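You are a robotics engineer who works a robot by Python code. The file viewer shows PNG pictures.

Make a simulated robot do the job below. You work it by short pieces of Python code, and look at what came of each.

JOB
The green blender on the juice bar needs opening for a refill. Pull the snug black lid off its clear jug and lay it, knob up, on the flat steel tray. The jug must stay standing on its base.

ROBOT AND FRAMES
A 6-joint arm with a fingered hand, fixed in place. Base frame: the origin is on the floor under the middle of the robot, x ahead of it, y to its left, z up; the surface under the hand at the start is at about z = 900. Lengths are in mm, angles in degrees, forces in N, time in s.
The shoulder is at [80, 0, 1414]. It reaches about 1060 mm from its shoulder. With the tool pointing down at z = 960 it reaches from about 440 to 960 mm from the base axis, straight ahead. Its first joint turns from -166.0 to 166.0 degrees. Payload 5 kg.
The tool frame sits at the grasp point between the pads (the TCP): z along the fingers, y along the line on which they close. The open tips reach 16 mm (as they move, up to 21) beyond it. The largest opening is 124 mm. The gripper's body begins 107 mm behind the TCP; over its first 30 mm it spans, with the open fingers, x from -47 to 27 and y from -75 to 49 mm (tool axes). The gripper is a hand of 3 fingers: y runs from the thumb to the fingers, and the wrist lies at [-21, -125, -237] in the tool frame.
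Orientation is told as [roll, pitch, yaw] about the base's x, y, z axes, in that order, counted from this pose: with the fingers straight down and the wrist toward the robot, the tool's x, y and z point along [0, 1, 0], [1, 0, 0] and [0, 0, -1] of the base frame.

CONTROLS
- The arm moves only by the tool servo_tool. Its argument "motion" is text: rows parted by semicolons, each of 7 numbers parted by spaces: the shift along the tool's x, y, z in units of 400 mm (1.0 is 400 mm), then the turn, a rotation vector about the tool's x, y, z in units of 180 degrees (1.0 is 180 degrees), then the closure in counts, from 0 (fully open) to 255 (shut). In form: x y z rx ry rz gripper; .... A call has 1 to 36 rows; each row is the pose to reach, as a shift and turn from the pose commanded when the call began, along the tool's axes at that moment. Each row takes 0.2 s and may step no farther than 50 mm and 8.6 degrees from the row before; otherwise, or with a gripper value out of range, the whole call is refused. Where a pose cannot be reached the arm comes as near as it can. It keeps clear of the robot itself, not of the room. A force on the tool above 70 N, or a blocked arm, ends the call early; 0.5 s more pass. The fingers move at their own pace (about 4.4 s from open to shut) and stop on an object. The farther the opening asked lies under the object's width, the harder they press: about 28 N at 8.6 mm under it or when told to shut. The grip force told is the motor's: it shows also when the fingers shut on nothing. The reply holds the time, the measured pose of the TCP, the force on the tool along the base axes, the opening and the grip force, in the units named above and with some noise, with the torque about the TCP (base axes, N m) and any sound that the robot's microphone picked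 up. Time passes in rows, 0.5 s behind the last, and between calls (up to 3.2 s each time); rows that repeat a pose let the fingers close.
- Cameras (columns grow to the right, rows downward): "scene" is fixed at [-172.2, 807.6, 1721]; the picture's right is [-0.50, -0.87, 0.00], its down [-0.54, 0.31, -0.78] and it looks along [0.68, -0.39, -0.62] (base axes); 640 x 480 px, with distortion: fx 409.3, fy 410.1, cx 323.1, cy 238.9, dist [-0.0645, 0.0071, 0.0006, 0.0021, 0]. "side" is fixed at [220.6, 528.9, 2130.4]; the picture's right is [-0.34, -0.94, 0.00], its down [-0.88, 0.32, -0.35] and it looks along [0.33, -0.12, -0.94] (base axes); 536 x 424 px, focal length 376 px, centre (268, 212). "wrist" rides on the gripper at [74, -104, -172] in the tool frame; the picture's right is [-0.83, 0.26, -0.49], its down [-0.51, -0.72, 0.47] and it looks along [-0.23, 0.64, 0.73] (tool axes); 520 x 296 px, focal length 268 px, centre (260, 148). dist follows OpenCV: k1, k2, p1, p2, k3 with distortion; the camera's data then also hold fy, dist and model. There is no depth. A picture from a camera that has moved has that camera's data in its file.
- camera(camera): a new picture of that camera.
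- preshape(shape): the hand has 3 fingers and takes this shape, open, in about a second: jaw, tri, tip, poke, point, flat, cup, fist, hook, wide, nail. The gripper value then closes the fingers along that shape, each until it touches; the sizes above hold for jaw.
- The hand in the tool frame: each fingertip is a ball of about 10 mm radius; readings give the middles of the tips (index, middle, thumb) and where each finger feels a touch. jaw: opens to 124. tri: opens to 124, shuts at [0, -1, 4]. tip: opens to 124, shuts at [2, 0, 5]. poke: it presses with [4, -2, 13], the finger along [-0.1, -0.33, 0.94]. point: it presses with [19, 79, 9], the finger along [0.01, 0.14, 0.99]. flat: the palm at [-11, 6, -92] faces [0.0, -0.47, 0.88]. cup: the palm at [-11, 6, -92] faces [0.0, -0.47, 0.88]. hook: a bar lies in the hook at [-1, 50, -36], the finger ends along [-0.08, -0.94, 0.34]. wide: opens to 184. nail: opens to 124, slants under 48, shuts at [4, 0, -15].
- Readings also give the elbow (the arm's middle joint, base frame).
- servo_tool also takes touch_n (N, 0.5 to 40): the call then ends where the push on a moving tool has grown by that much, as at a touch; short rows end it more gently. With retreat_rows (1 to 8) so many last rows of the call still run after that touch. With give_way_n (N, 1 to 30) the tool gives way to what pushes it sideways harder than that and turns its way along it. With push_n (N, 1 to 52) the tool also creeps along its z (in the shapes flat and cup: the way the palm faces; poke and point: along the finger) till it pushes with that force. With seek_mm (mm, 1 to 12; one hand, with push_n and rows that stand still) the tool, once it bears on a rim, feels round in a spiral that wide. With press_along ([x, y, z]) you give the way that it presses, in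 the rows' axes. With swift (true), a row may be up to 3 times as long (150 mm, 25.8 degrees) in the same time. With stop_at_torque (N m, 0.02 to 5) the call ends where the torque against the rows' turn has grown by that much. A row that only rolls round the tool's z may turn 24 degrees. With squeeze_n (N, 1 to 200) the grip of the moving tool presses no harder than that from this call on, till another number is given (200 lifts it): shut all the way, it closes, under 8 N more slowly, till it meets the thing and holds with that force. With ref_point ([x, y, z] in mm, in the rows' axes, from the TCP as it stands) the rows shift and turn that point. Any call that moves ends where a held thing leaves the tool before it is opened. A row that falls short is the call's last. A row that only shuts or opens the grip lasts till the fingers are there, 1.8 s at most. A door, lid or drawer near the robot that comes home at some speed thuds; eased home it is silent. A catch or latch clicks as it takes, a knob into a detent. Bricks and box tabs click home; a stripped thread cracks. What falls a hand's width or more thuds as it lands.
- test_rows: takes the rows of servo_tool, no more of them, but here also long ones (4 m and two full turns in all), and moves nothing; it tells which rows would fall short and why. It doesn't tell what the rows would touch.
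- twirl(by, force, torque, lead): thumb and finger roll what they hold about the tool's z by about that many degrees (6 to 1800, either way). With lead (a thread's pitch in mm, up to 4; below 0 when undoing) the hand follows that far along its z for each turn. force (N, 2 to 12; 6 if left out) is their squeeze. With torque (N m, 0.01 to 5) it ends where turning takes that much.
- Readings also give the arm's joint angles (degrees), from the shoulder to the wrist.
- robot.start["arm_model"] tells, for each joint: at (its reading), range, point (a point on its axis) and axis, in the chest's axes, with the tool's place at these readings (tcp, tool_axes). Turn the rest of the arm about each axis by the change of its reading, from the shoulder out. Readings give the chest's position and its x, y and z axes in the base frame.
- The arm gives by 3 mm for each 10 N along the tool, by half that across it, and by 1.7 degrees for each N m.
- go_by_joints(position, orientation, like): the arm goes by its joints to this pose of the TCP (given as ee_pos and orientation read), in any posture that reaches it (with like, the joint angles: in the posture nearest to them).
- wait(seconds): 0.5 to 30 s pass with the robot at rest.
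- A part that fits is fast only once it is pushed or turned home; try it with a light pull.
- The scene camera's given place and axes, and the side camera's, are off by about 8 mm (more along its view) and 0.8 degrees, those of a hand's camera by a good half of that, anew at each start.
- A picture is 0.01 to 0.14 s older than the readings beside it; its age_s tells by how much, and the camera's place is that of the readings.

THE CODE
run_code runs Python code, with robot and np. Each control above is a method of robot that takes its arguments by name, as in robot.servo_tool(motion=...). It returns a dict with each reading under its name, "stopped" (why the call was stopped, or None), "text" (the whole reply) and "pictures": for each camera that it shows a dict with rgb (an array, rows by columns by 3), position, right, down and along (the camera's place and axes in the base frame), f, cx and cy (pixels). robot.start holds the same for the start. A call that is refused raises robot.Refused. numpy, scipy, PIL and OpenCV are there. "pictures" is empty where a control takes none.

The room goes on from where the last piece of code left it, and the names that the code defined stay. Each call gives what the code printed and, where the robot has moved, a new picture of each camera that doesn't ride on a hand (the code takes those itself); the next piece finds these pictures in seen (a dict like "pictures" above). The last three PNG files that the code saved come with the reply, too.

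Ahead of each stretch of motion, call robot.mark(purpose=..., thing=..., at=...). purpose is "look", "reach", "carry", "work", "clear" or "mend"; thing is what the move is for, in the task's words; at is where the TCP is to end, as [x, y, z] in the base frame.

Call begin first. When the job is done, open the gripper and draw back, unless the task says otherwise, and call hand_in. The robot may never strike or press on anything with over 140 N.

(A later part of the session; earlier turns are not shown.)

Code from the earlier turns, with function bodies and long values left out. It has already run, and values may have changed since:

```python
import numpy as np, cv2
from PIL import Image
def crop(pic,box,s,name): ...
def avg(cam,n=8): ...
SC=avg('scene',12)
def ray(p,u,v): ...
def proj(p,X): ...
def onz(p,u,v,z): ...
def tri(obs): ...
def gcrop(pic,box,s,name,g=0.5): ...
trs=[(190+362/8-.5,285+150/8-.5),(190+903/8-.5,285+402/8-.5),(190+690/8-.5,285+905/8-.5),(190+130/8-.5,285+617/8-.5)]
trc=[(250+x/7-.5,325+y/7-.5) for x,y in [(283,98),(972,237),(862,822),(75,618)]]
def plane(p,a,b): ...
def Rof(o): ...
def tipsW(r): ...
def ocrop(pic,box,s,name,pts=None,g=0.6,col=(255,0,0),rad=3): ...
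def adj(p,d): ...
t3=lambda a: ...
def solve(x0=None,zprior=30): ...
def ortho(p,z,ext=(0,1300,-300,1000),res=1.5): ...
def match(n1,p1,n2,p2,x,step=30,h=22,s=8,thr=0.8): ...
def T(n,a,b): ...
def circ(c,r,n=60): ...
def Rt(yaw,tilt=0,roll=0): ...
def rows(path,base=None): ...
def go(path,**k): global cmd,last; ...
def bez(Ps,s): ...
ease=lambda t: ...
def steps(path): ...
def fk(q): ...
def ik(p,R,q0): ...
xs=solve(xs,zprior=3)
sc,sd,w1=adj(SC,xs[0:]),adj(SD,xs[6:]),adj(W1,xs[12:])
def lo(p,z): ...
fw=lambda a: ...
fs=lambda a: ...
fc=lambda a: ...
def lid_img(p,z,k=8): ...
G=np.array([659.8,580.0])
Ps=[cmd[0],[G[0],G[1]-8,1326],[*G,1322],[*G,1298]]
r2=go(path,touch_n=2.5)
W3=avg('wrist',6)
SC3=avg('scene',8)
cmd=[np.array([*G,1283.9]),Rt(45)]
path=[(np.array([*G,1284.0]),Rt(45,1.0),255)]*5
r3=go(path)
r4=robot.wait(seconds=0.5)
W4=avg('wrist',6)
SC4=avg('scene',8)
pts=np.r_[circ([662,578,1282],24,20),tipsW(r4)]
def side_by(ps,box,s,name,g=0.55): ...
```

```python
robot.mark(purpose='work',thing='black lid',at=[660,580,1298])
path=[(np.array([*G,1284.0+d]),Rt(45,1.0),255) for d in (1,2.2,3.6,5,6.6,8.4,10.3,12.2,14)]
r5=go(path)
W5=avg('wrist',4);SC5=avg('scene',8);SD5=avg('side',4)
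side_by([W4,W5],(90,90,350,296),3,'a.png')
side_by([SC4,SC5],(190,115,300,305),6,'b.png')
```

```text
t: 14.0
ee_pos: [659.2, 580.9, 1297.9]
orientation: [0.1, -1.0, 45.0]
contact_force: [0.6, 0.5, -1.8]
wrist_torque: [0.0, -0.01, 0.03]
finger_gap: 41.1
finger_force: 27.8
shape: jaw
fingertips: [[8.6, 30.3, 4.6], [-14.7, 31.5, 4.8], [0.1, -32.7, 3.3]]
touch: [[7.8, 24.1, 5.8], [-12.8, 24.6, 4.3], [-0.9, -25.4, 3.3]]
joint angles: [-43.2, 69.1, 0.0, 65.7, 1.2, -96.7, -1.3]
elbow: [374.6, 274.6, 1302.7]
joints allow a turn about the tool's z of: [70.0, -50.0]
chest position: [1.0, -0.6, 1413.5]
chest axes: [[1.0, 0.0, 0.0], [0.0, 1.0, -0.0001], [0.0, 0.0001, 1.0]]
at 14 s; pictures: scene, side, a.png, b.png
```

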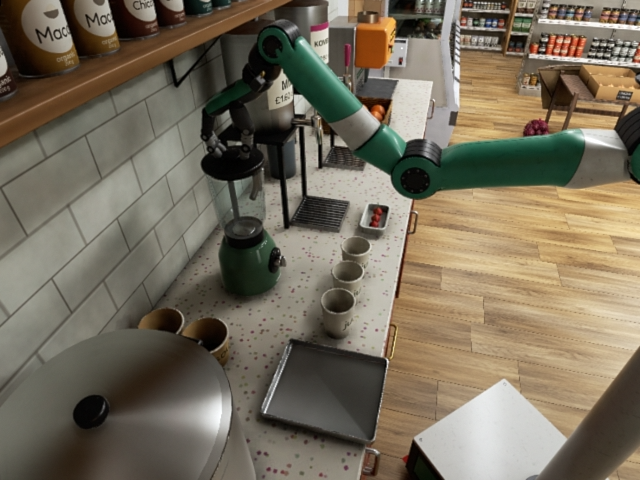

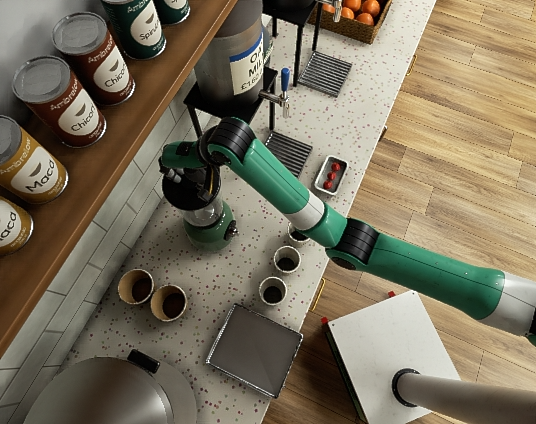

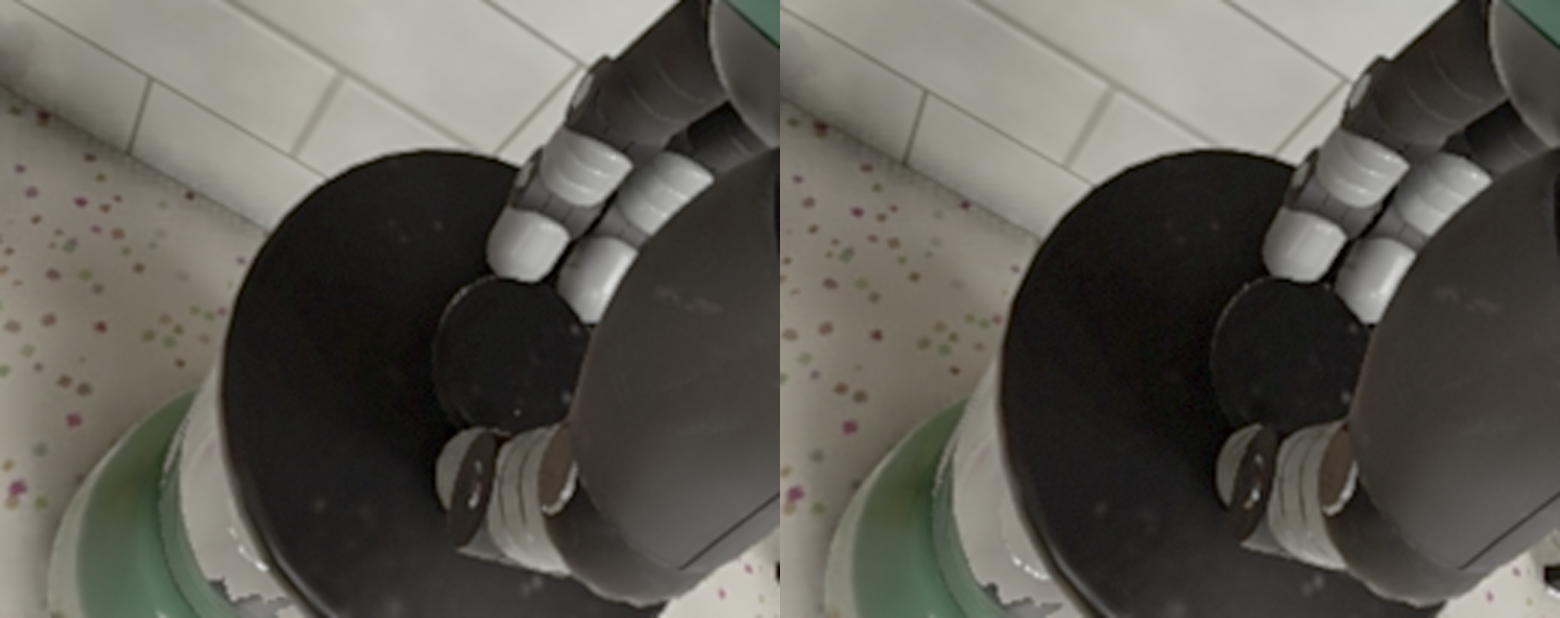

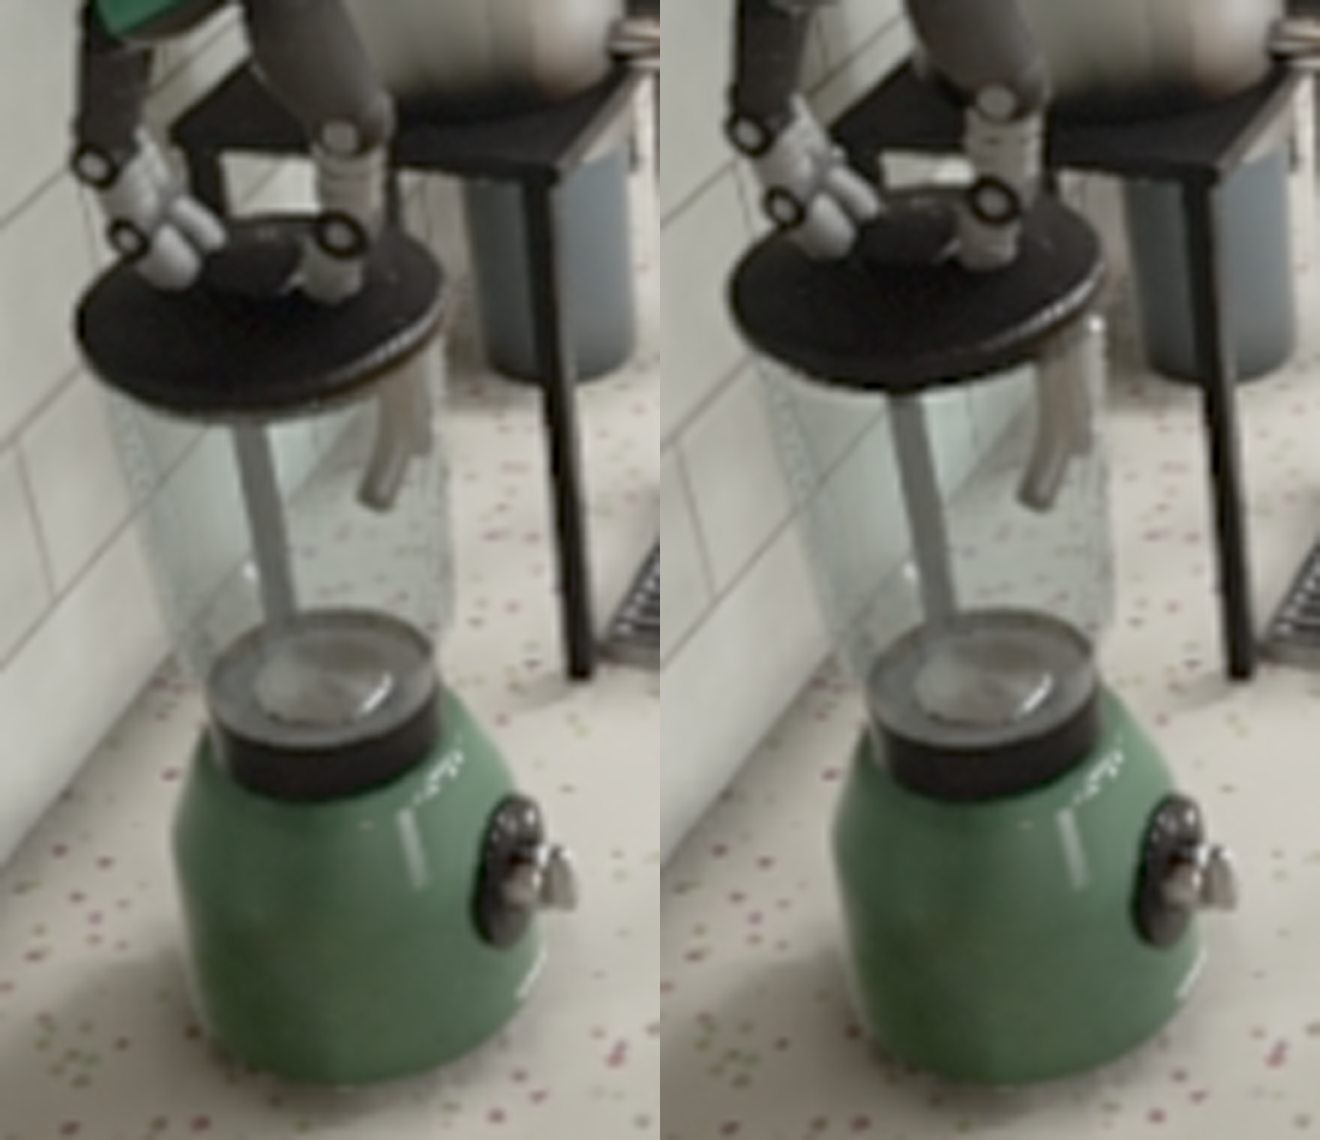

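```python
TC=np.array([onz(sd,*t,920) for t in trs]);tc=TC.mean(0);print(TC,tc, np.mean([onz(sc,*t,920) for t in trc],0))
YT=70
E=tc[:2]-(Rt(YT)@np.array([-3,-1,0]))[:2];print(E)
Ps=[[*G,1298,45],[*G,1345,45],[*G,1335,45],[540,615,1330,52],[400,610,1390,60],[*E,1220,YT],[*E,1100,YT],[*E,968,YT]]
ss=np.linspace(0,1,2000);C=np.array([bez(Ps,s) for s in ss]);L=np.r_[0,np.cumsum(np.linalg.norm(np.diff(C[:,:3],axis=0),axis=1))]
N=30;path=[]
for i in range(1,N+1):
    v=bez(Ps,np.interp(ease(i/N)*L[-1],L,ss));path.append((v[:3],Rt(v[3],1.0),255))
print(steps(path));q=np.array(r5['joint angles'])
for p,R,g in path:
    q=ik(p,R,q);print(p,q,'from jug',round(np.hypot(p[0]-662,p[1]-578)),'elbow',fk(q)[2][3])
print(robot.test_rows(motion=rows(path+[(np.array([*E,925]),Rt(YT,1),255)]))['text'])
```

```text
[[393.  583.3 920. ]
 [231.5 418.3 920. ]
 [ 96.8 556.1 920. ]
 [260.3 719.1 920. ]] [245.4 569.2 920. ] [245.7 569.3 920. ]
[242.9 571.2]
(np.float64(34.96178128837383), np.float64(1.8773016334165256))
[ 659.8  580.  1299.8] [-43.2  69.3   0.   65.4   1.1 -96.8  -1.3] from jug 3 elbow [ 373.   275.6 1304.3]
[ 659.7  580.  1305.3] [-43.2  69.9   0.   65.1   1.1 -97.   -1.3] from jug 3 elbow [ 373.7  276.4 1308.4]
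[ 658.9  580.2 1314.3] [-43.3  70.8   0.   64.7   1.1 -97.5  -1.2] from jug 4 elbow [ 374.7  277.8 1314.8]
[ 652.8  581.7 1324.9] [-43.7  71.6  -0.   65.1   1.1 -98.6  -1.2] from jug 10 elbow [ 373.8  280.5 1320. ]
[ 638.5  584.5 1330.9] [ -44.5   71.2    0.    67.1    1.1 -100.4   -1.2] from jug 24 elbow [ 369.2  284.4 1317.6]
[ 619.9  587.5 1333.7] [ -45.6   70.3    0.    70.1    1.1 -102.4   -1.1] from jug 43 elbow [ 362.6  288.7 1311. ]
[ 598.   590.3 1334.8] [ -46.9   69.    -0.    73.6    1.1 -104.6   -1.1] from jug 65 elbow [ 354.4  293.3 1302. ]
[ 573.4  592.7 1334.4] [ -48.3   67.5    0.    77.4    1.1 -106.9   -1. ] from jug 90 elbow [ 344.8  297.9 1291.5]
[ 546.3  594.6 1332.3] [ -50.    65.8    0.    81.5    1.1 -109.3   -1. ] from jug 117 elbow [ 333.7  302.3 1279.5]
[ 517.3  595.7 1328.2] [ -51.8   63.8    0.    85.8    1.  -111.6   -0.9] from jug 146 elbow [ 321.1  306.4 1266.2]
[ 486.8  596.1 1321.7] [ -53.7   61.6    0.    90.1    1.  -113.8   -0.7] from jug 176 elbow [ 307.1  309.7 1251.5]
[ 455.5  595.6 1312.3] [ -55.8   59.2   -0.    94.5    0.8 -115.7   -0.6] from jug 207 elbow [ 291.6  311.7 1235.2]
[ 424.1  594.3 1299.6] [ -58.    56.4   -0.    98.8    0.7 -117.3   -0.5] from jug 238 elbow [ 275.   311.8 1217.4]
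[ 393.5  592.4 1283.6] [ -60.2   53.4   -0.   102.9    0.4 -118.3   -0.3] from jug 269 elbow [ 257.4  309.5 1198. ]
[ 364.6  589.8 1264.2] [ -62.3   50.     0.   106.6    0.1 -118.7   -0.1] from jug 298 elbow [ 239.3  304.2 1177.4]
[ 338.   586.9 1241.6] [ -64.4   46.3    0.   110.    -0.2 -118.3    0.1] from jug 324 elbow [ 221.4  295.5 1155.9]
[ 314.5  583.8 1216.4] [ -66.3   42.5   -0.   112.8   -0.5 -117.2    0.4] from jug 347 elbow [ 204.2  283.4 1134.3]
[ 294.6  580.8 1189.3] [ -68.    38.5   -0.   114.9   -0.8 -115.4    0.6] from jug 367 elbow [ 188.3  268.2 1113.4]
[ 278.3  578.1 1161.1] [ -69.4   34.5    0.   116.4   -1.1 -112.9    0.8] from jug 384 elbow [ 174.1  250.7 1094.2]
[ 265.8  575.9 1132.6] [ -70.5   30.7   -0.   117.2   -1.3 -109.9    1.1] from jug 396 elbow [ 162.   232.1 1077.2]
[ 256.7  574.1 1104.7] [ -71.3   27.3   -0.   117.3   -1.4 -106.6    1.3] from jug 405 elbow [ 152.1  213.6 1063. ]
[ 250.5  572.8 1078.3] [ -71.9   24.2   -0.   117.    -1.5 -103.3    1.5] from jug 412 elbow [ 144.1  196.2 1051.5]
[ 246.7  572.  1053.8] [ -72.2   21.6   -0.   116.3   -1.5 -100.     1.7] from jug 415 elbow [ 137.8  180.9 1042.5]
[ 244.5  571.5 1031.9] [-72.4  19.5   0.  115.3  -1.6 -96.9   1.8] from jug 418 elbow [ 133.   167.8 1035.8]
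[ 243.5  571.3 1012.8] [-72.5  17.8   0.  114.3  -1.6 -94.2   1.9] from jug 419 elbow [ 129.4  157.2 1030.7]
[243.1 571.2 996.9] [-72.6  16.5  -0.  113.3  -1.6 -91.8   2. ] from jug 419 elbow [ 126.6  148.9 1027.1]
[243.  571.2 984.4] [-72.6  15.6   0.  112.4  -1.6 -90.    2. ] from jug 419 elbow [ 124.7  142.7 1024.5]
[242.9 571.2 975.3] [-72.6  14.9   0.  111.7  -1.6 -88.7   2.1] from jug 419 elbow [ 123.3  138.5 1022.8]
[242.9 571.2 969.8] [-72.6  14.5   0.  111.3  -1.6 -87.9   2.1] from jug 419 elbow [ 122.5  136.  1021.9]
[242.9 571.2 968. ] [-72.6  14.4   0.  111.2  -1.6 -87.6   2.1] from jug 419 elbow [ 122.3  135.1 1021.6]
would fall short: row 13, 14, 15, 16, 17, 18 (row 13: joint 5 at its end (1 is at the shoulder); short by 34.0 mm and 2.0 degrees; another posture of the arm reaches the last pose)
fingertips at the last pose, as now bent (base frame): [[245.0, 603.0, 920.0], [268.0, 595.0, 920.0], [232.0, 541.0, 921.0]]
at 14 s; pictures: scene, side
```

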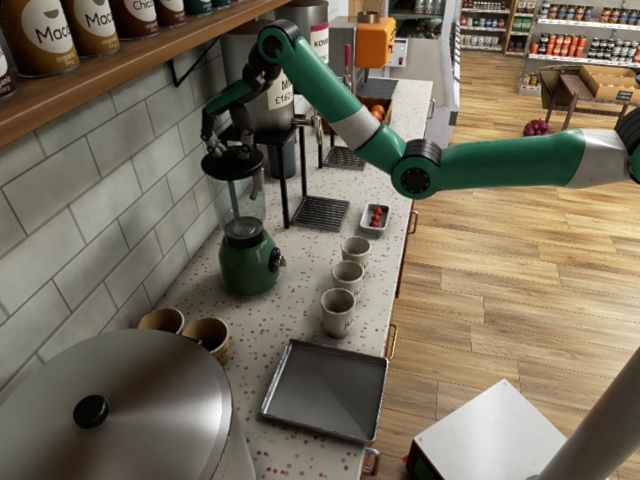

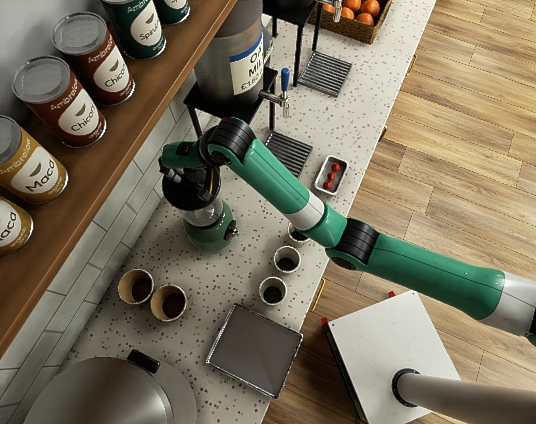

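```python
E=E+np.array([2,2])
Ps=[[*G,1298,45,1],[*G,1347,45,1],[*G,1337,45,1],[530,620,1335,52,2],[400,620,1350,60,12],[E[0]+40,E[1]+15,1180,YT-2,6],[*E,1080,YT,1],[*E,966,YT,1]]
C=np.array([bez(Ps,s) for s in ss]);L=np.r_[0,np.cumsum(np.linalg.norm(np.diff(C[:,:3],axis=0),axis=1))]
N=28;path=[]
for i in range(1,N+1):
    v=bez(Ps,np.interp(ease(i/N)*L[-1],L,ss));path.append((v[:3],Rt(v[3],v[4]),255))
print(steps(path));q=np.array(r5['joint angles']);ok=True
for p,R,g in path:
    q=ik(p,R,q);d=np.hypot(p[0]-662,p[1]-578);print(p,round(q[5]),round(d))
    if 8<d<160 and p[2]<1315: ok=False
    if q[5]<-114: ok=False
t=robot.test_rows(motion=rows(path))['text'];print(t,ok)
if ok and 'would fall short' not in t:
    robot.mark(purpose='carry',thing='black lid to the steel tray',at=[245,573,940])
    r6=go(path)
    W6=avg('wrist',4);SC6=avg('scene',8);SD6=avg('side',4)
    ocrop(W6,(0,0,520,296),2,'a.png',g=0.7)
    ocrop(adj(SC6,xs),(240,280,410,460),6,'b.png',np.r_[tipsW(r6),circ([*tc,905],72)],g=0.55,rad=2)
    side_by([SC,SC6],(190,115,300,305),6,'c.png')
```

```text
(np.float64(36.164318898954825), np.float64(1.9655042579617328))
[ 659.8  580.  1300. ] -97 3
[ 659.7  580.  1306.1] -97 3
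[ 658.6  580.3 1316. ] -98 4
[ 650.9  582.3 1327. ] -99 12
[ 634.7  586.  1332. ] -101 28
[ 614.1  589.9 1333.1] -102 49
[ 590.3  593.7 1331.8] -104 73
[ 563.8  597.1 1328.1] -106 100
[ 535.   599.9 1322. ] -108 129
[ 504.7  601.8 1313. ] -109 159
[ 473.5  602.7 1301. ] -110 190
[ 442.2  602.6 1285.6] -111 221
[ 411.7  601.4 1267.1] -112 251
[ 382.8  599.4 1245.5] -111 280
[ 356.   596.5 1221.4] -111 307
[ 331.9  593.2 1195.2] -110 330
[ 310.8  589.6 1167.7] -108 351
[ 292.9  586.1 1139.7] -106 369
[ 278.2  582.7 1111.8] -104 384
[ 266.7  579.8 1084.8] -101 395
[ 258.1  577.4 1059.3] -99 404
[ 252.2  575.6 1035.9] -96 410
[ 248.5  574.4 1015.3] -94 414
[246.4 573.7 997.9] -92 416
[245.4 573.3 984.1] -90 417
[245.  573.2 974.1] -88 417
[244.9 573.2 968. ] -87 417
[244.9 573.2 966. ] -87 417
every row is in reach
fingertips at the last pose, as now bent (base frame): [[247.0, 605.0, 961.0], [270.0, 597.0, 961.0], [234.0, 543.0, 962.0]] False
at 14 s; pictures: scene, side
```

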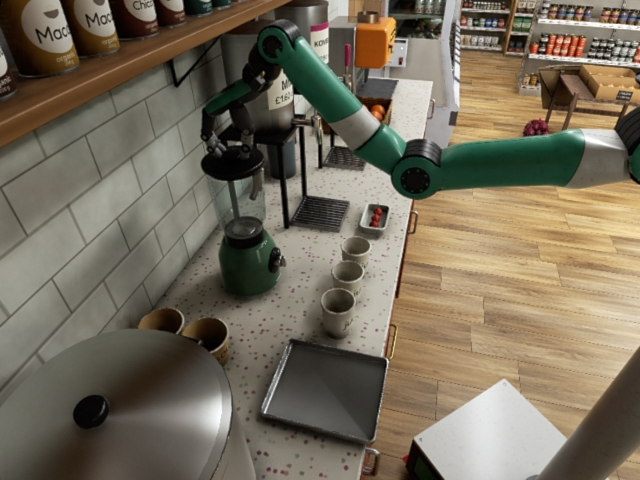

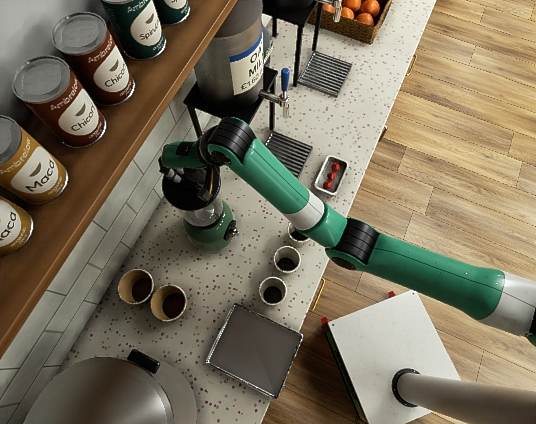

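```python
Ps[3][2]=1355
C=np.array([bez(Ps,s) for s in ss]);L=np.r_[0,np.cumsum(np.linalg.norm(np.diff(C[:,:3],axis=0),axis=1))]
N=28;path=[]
for i in range(1,N+1):
    v=bez(Ps,np.interp(ease(i/N)*L[-1],L,ss));path.append((v[:3],Rt(v[3],v[4]),255))
q=np.array(r5['joint angles']);ok=True
for p,R,g in path:
    q=ik(p,R,q);d=np.hypot(p[0]-662,p[1]-578)
    if 8<d<160 and p[2]<1315: ok=False
    if q[5]<-114: ok=False
t=robot.test_rows(motion=rows(path))['text'];print(t,ok,C[:,2].max())
if ok and 'would fall short' not in t:
    robot.mark(purpose='carry',thing='black lid to the steel tray',at=[245,573,940])
    r6=go(path)
    W6=avg('wrist',4);SC6=avg('scene',8);SD6=avg('side',4)
    ocrop(W6,(0,0,520,296),2,'a.png',g=0.7)
    ocrop(adj(SC6,xs),(240,280,410,460),6,'b.png',np.r_[tipsW(r6),circ([*tc,905],72)],g=0.55,rad=2)
    side_by([SC,SC6],(190,115,300,305),6,'c.png')
```

```text
every row is in reach
fingertips at the last pose, as now bent (base frame): [[247.0, 605.0, 961.0], [270.0, 597.0, 961.0], [234.0, 543.0, 962.0]] True 1336.9686732750338
t: 19.8
ee_pos: [244.7, 574.2, 964.8]
orientation: [0.2, -1.1, 69.8]
contact_force: [0.5, -0.5, -0.5]
wrist_torque: [0.03, -0.01, -0.05]
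finger_gap: 40.4
finger_force: 28.4
shape: jaw
fingertips: [[8.6, 30.3, 4.6], [-14.7, 31.5, 4.8], [0.7, -32.8, 3.4]]
touch: [[8.3, 23.7, 5.4], [-13.5, 24.2, 4.6], [-1.4, -24.7, 3.8]]
joint angles: [-72.4, 14.4, 0.0, 110.6, -1.4, -86.9, 2.2]
elbow: [122.8, 134.0, 1020.8]
joints allow a turn about the tool's z of: [80.0, -90.0]
chest position: [1.1, -0.6, 1413.5]
chest axes: [[1.0, 0.0, -0.0001], [0.0, 1.0, -0.0001], [0.0001, 0.0001, 1.0]]
Traceback (most recent call last):
  File "code19", line 18, in <module>
    ocrop(adj(SC6,xs),(240,280,410,460),6,'b.png',np.r_[tipsW(r6),circ([*tc,905],72)],g=0.55,rad=2)
                                                                  ~~~~^^^^^^^^^^^^^^
  File "code7", line 17, in circ
    t=np.linspace(0,2*np.pi,n,endpoint=False);return np.array(c)+np.c_[r*np.cos(t),r*np.sin(t),0*t]
                                                     ~~~~~~~~~~~^~~~~~~~~~~~~~~~~~~~~~~~~~~~~~~~~~~
ValueError: operands could not be broadcast together with shapes (4,) (60,3)
at 20 s; pictures: scene, side, a.png
```

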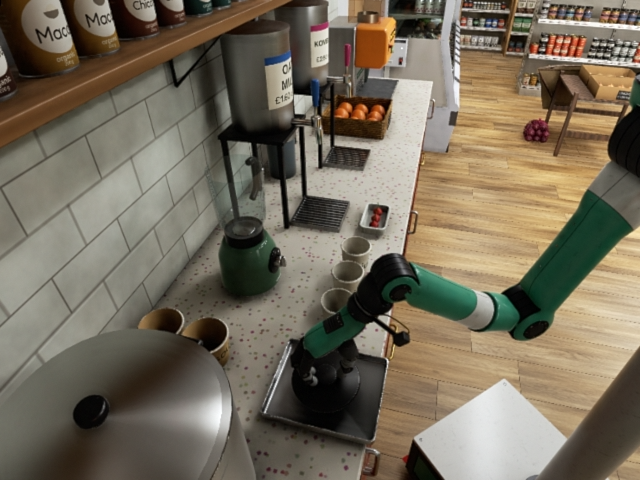

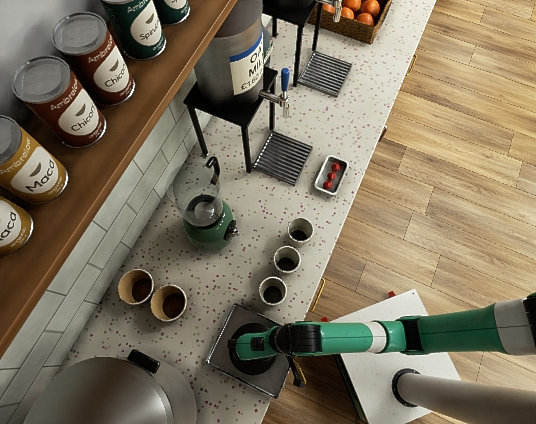

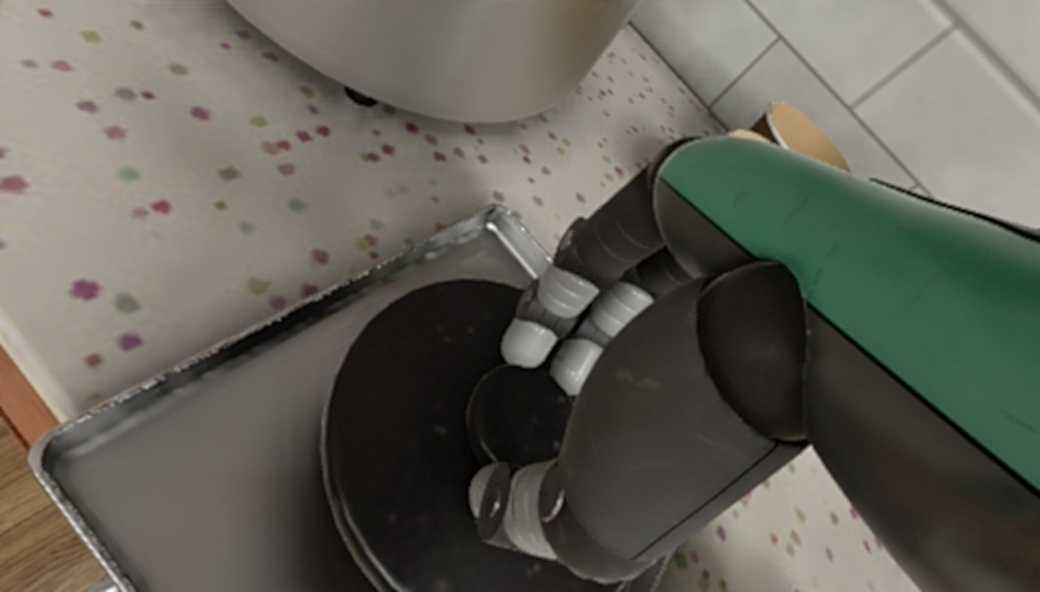

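```python
w6=adj(W6,xs[12:])
c1,c2=onz(w6,499/2-.5,203/2-.5,920),onz(w6,26/2-.5,450/2-.5,920);print(c1,c2,TC[3],TC[2])
if np.linalg.norm(c1-TC[3])<15 and np.linalg.norm(c2-TC[2])<15:
    robot.mark(purpose='carry',thing='black lid onto the steel tray',at=[245,573,936])
    zs=[962,957,952,948,945]+list(np.arange(943,921,-1.5))
    r7=go([(np.array([*E,z]),Rt(YT,1),255) for z in zs],touch_n=3)
    W7=avg('wrist',4);SC7=avg('scene',8)
    ocrop(W7,(0,0,520,296),2,'a.png',g=0.6)
    ocrop(adj(SC7,xs),(240,280,410,460),6,'b.png',np.r_[tipsW(r7),circ([*tc[:2],905],72)],g=0.55,rad=2)
```

```text
[259.6 723.1 920. ] [ 92.3 554.4 920. ] [260.3 719.1 920. ] [ 96.8 556.1 920. ]
t: 21.6
ee_pos: [243.9, 574.2, 945.4]
orientation: [0.2, -1.1, 69.8]
contact_force: [0.3, 0.1, -0.4]
wrist_torque: [-0.06, 0.0, -0.01]
finger_gap: 40.4
finger_force: 27.9
shape: jaw
fingertips: [[8.6, 30.3, 4.6], [-14.7, 31.5, 4.8], [0.7, -32.8, 3.4]]
touch: [[8.1, 23.8, 4.8], [-12.6, 24.0, 5.6], [-0.1, -25.7, 4.3]]
joint angles: [-72.4, 13.4, 0.0, 108.7, -1.4, -84.0, 2.2]
elbow: [124.1, 129.0, 1017.6]
joints allow a turn about the tool's z of: [80.0, -100.0]
chest position: [1.0, -0.6, 1413.5]
chest axes: [[1.0, 0.0, 0.0], [0.0, 1.0, 0.0], [0.0, 0.0, 1.0]]
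stopped in row 7: the force on the tool changed by as much as was asked; the commanded pose now lies on the row's line, as far along as the tool got
at 22 s; pictures: scene, side, a.png, b.png
```

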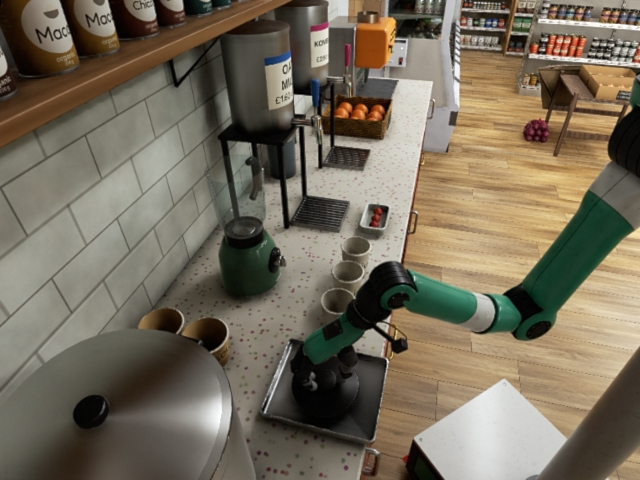

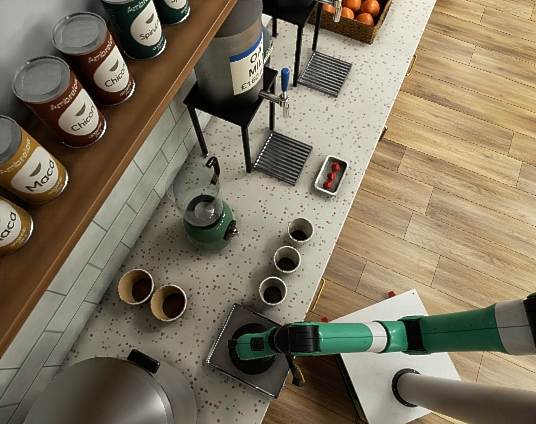

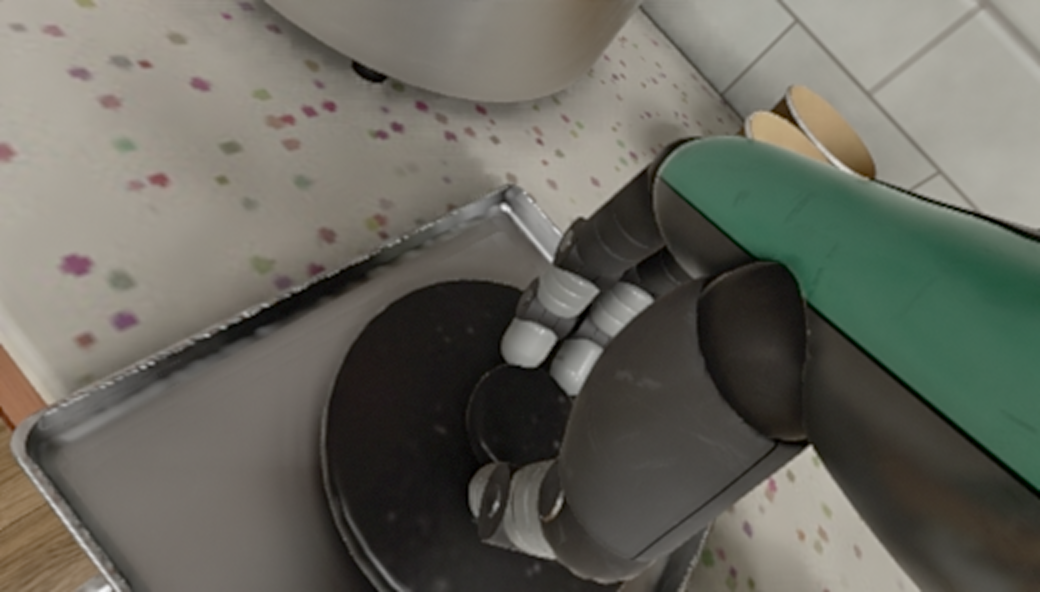

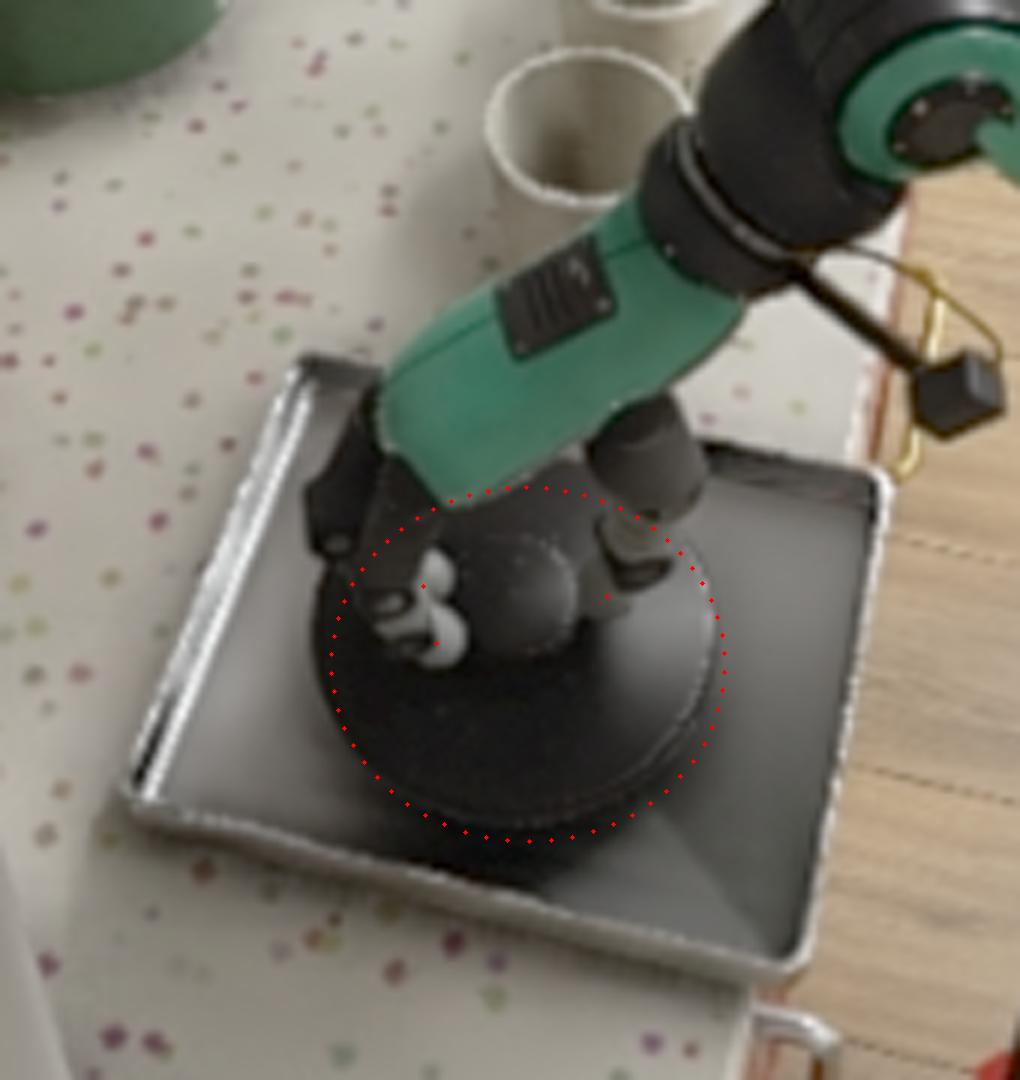

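```python
cmd=[np.array([*E,945.5]),Rt(YT,1)]
F=np.array([E[0]-8,E[1]-30,1085])
path=[(cmd[0].copy(),Rt(YT,1),115)]
Ps=[cmd[0],[*E,1000],[*E,1040],F]
path+=[(bez(Ps,ease(i/9)),Rt(YT,1),115-35*i/9) for i in range(1,10)]
t=robot.test_rows(motion=rows(path))['text'];print(t)
if 'would fall short' not in t:
    robot.mark(purpose='clear',thing='black lid',at=[round(float(v)) for v in F])
    r8=go(path)
    W8=avg('wrist',4);SC8=avg('scene',8);SD8=avg('side',6)
    ocrop(W8,(0,0,520,296),2,'a.png',g=0.6)
    side_by([SC,SC8],(130,190,410,460),3,'b.png')
    side_by([SC,SC8],(190,115,300,305),6,'c.png')
```

```text
every row is in reach
fingertips at the last pose, as now bent (base frame): [[239.0, 575.0, 1081.0], [262.0, 567.0, 1081.0], [225.0, 513.0, 1082.0]]
t: 25.1
ee_pos: [237.3, 543.3, 1085.2]
orientation: [0.2, -1.2, 69.8]
contact_force: [-0.4, 0.2, -0.4]
wrist_torque: [0.01, 0.02, 0.01]
finger_gap: 84.5
finger_force: 0.1
shape: jaw
fingertips: [[9.2, 52.1, 4.6], [-16.4, 52.1, 5.4], [-0.1, -53.0, 4.3]]
joint angles: [-72.2, 21.7, 0.0, 123.1, -1.3, -106.5, 1.5]
elbow: [137.5, 182.6, 1044.3]
joints allow a turn about the tool's z of: [40.0, -60.0]
chest position: [1.0, -0.6, 1413.5]
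chest axes: [[1.0, 0.0, 0.0], [0.0, 1.0, 0.0], [0.0, 0.0, 1.0]]
at 25 s; pictures: scene, side, a.png, b.png, c.png
```

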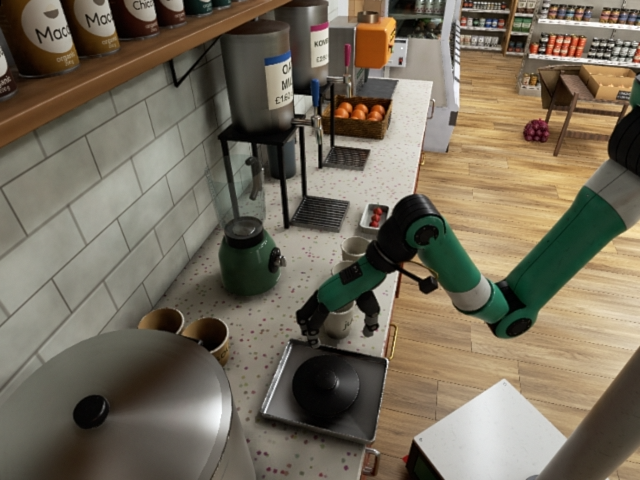

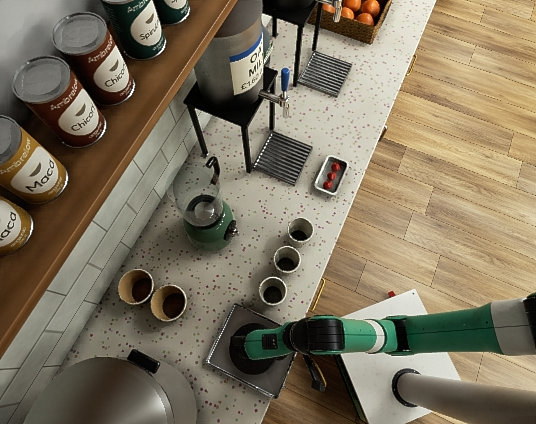

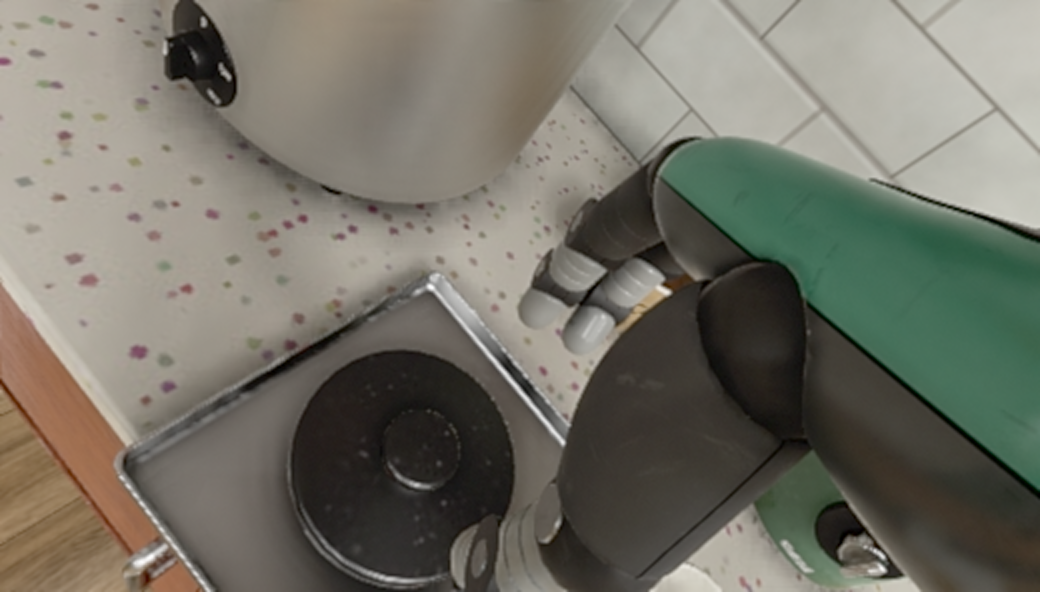

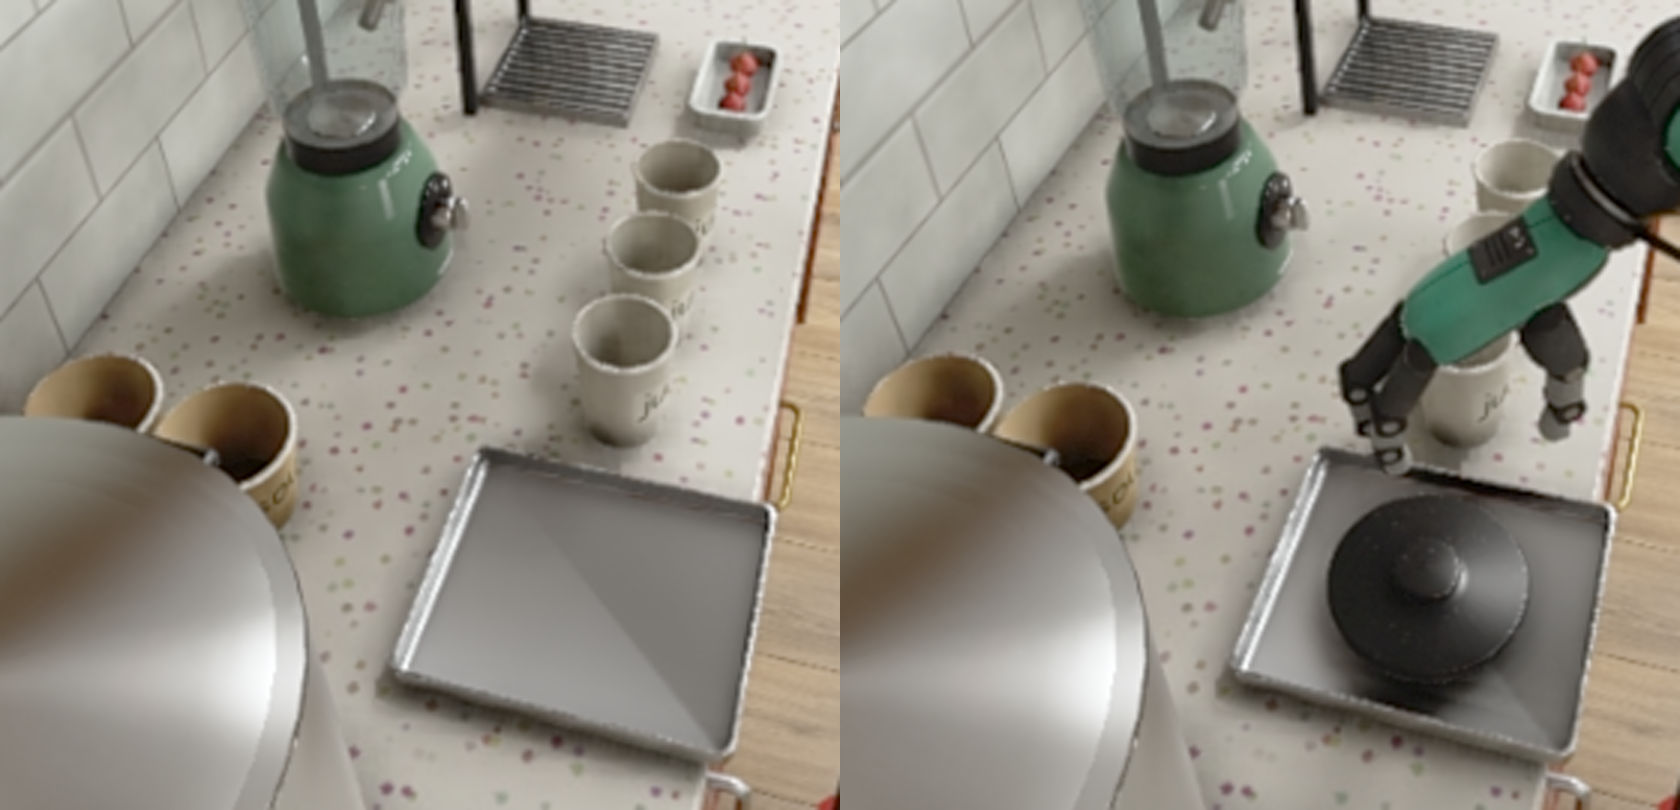

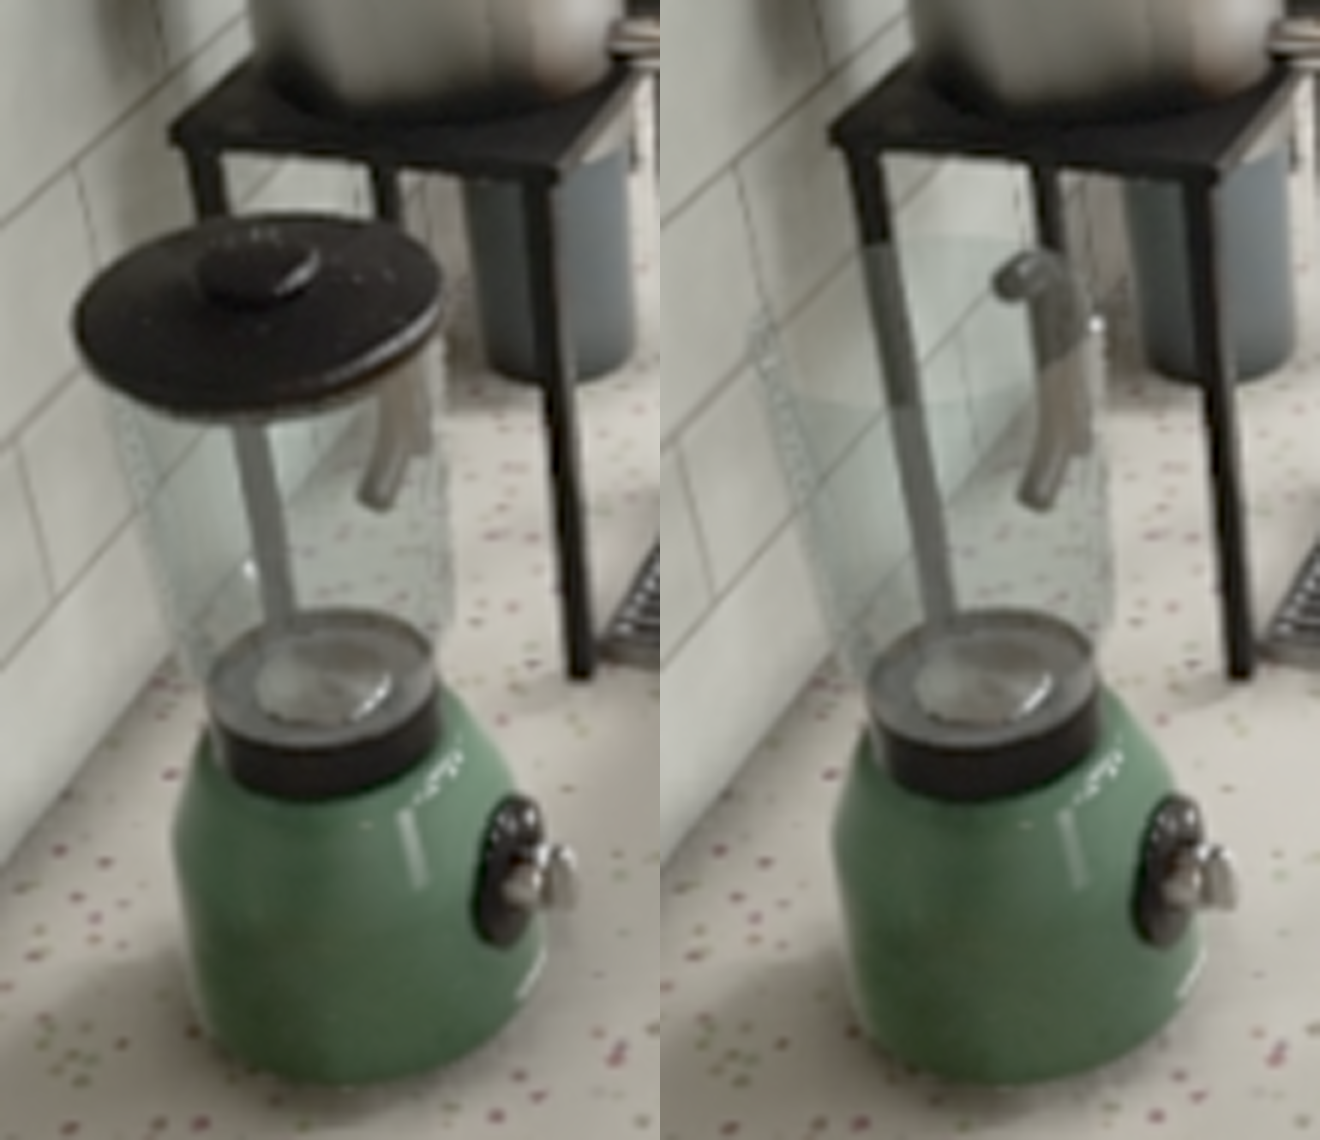

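Request:
hand_in()

```text
Handed in.
```

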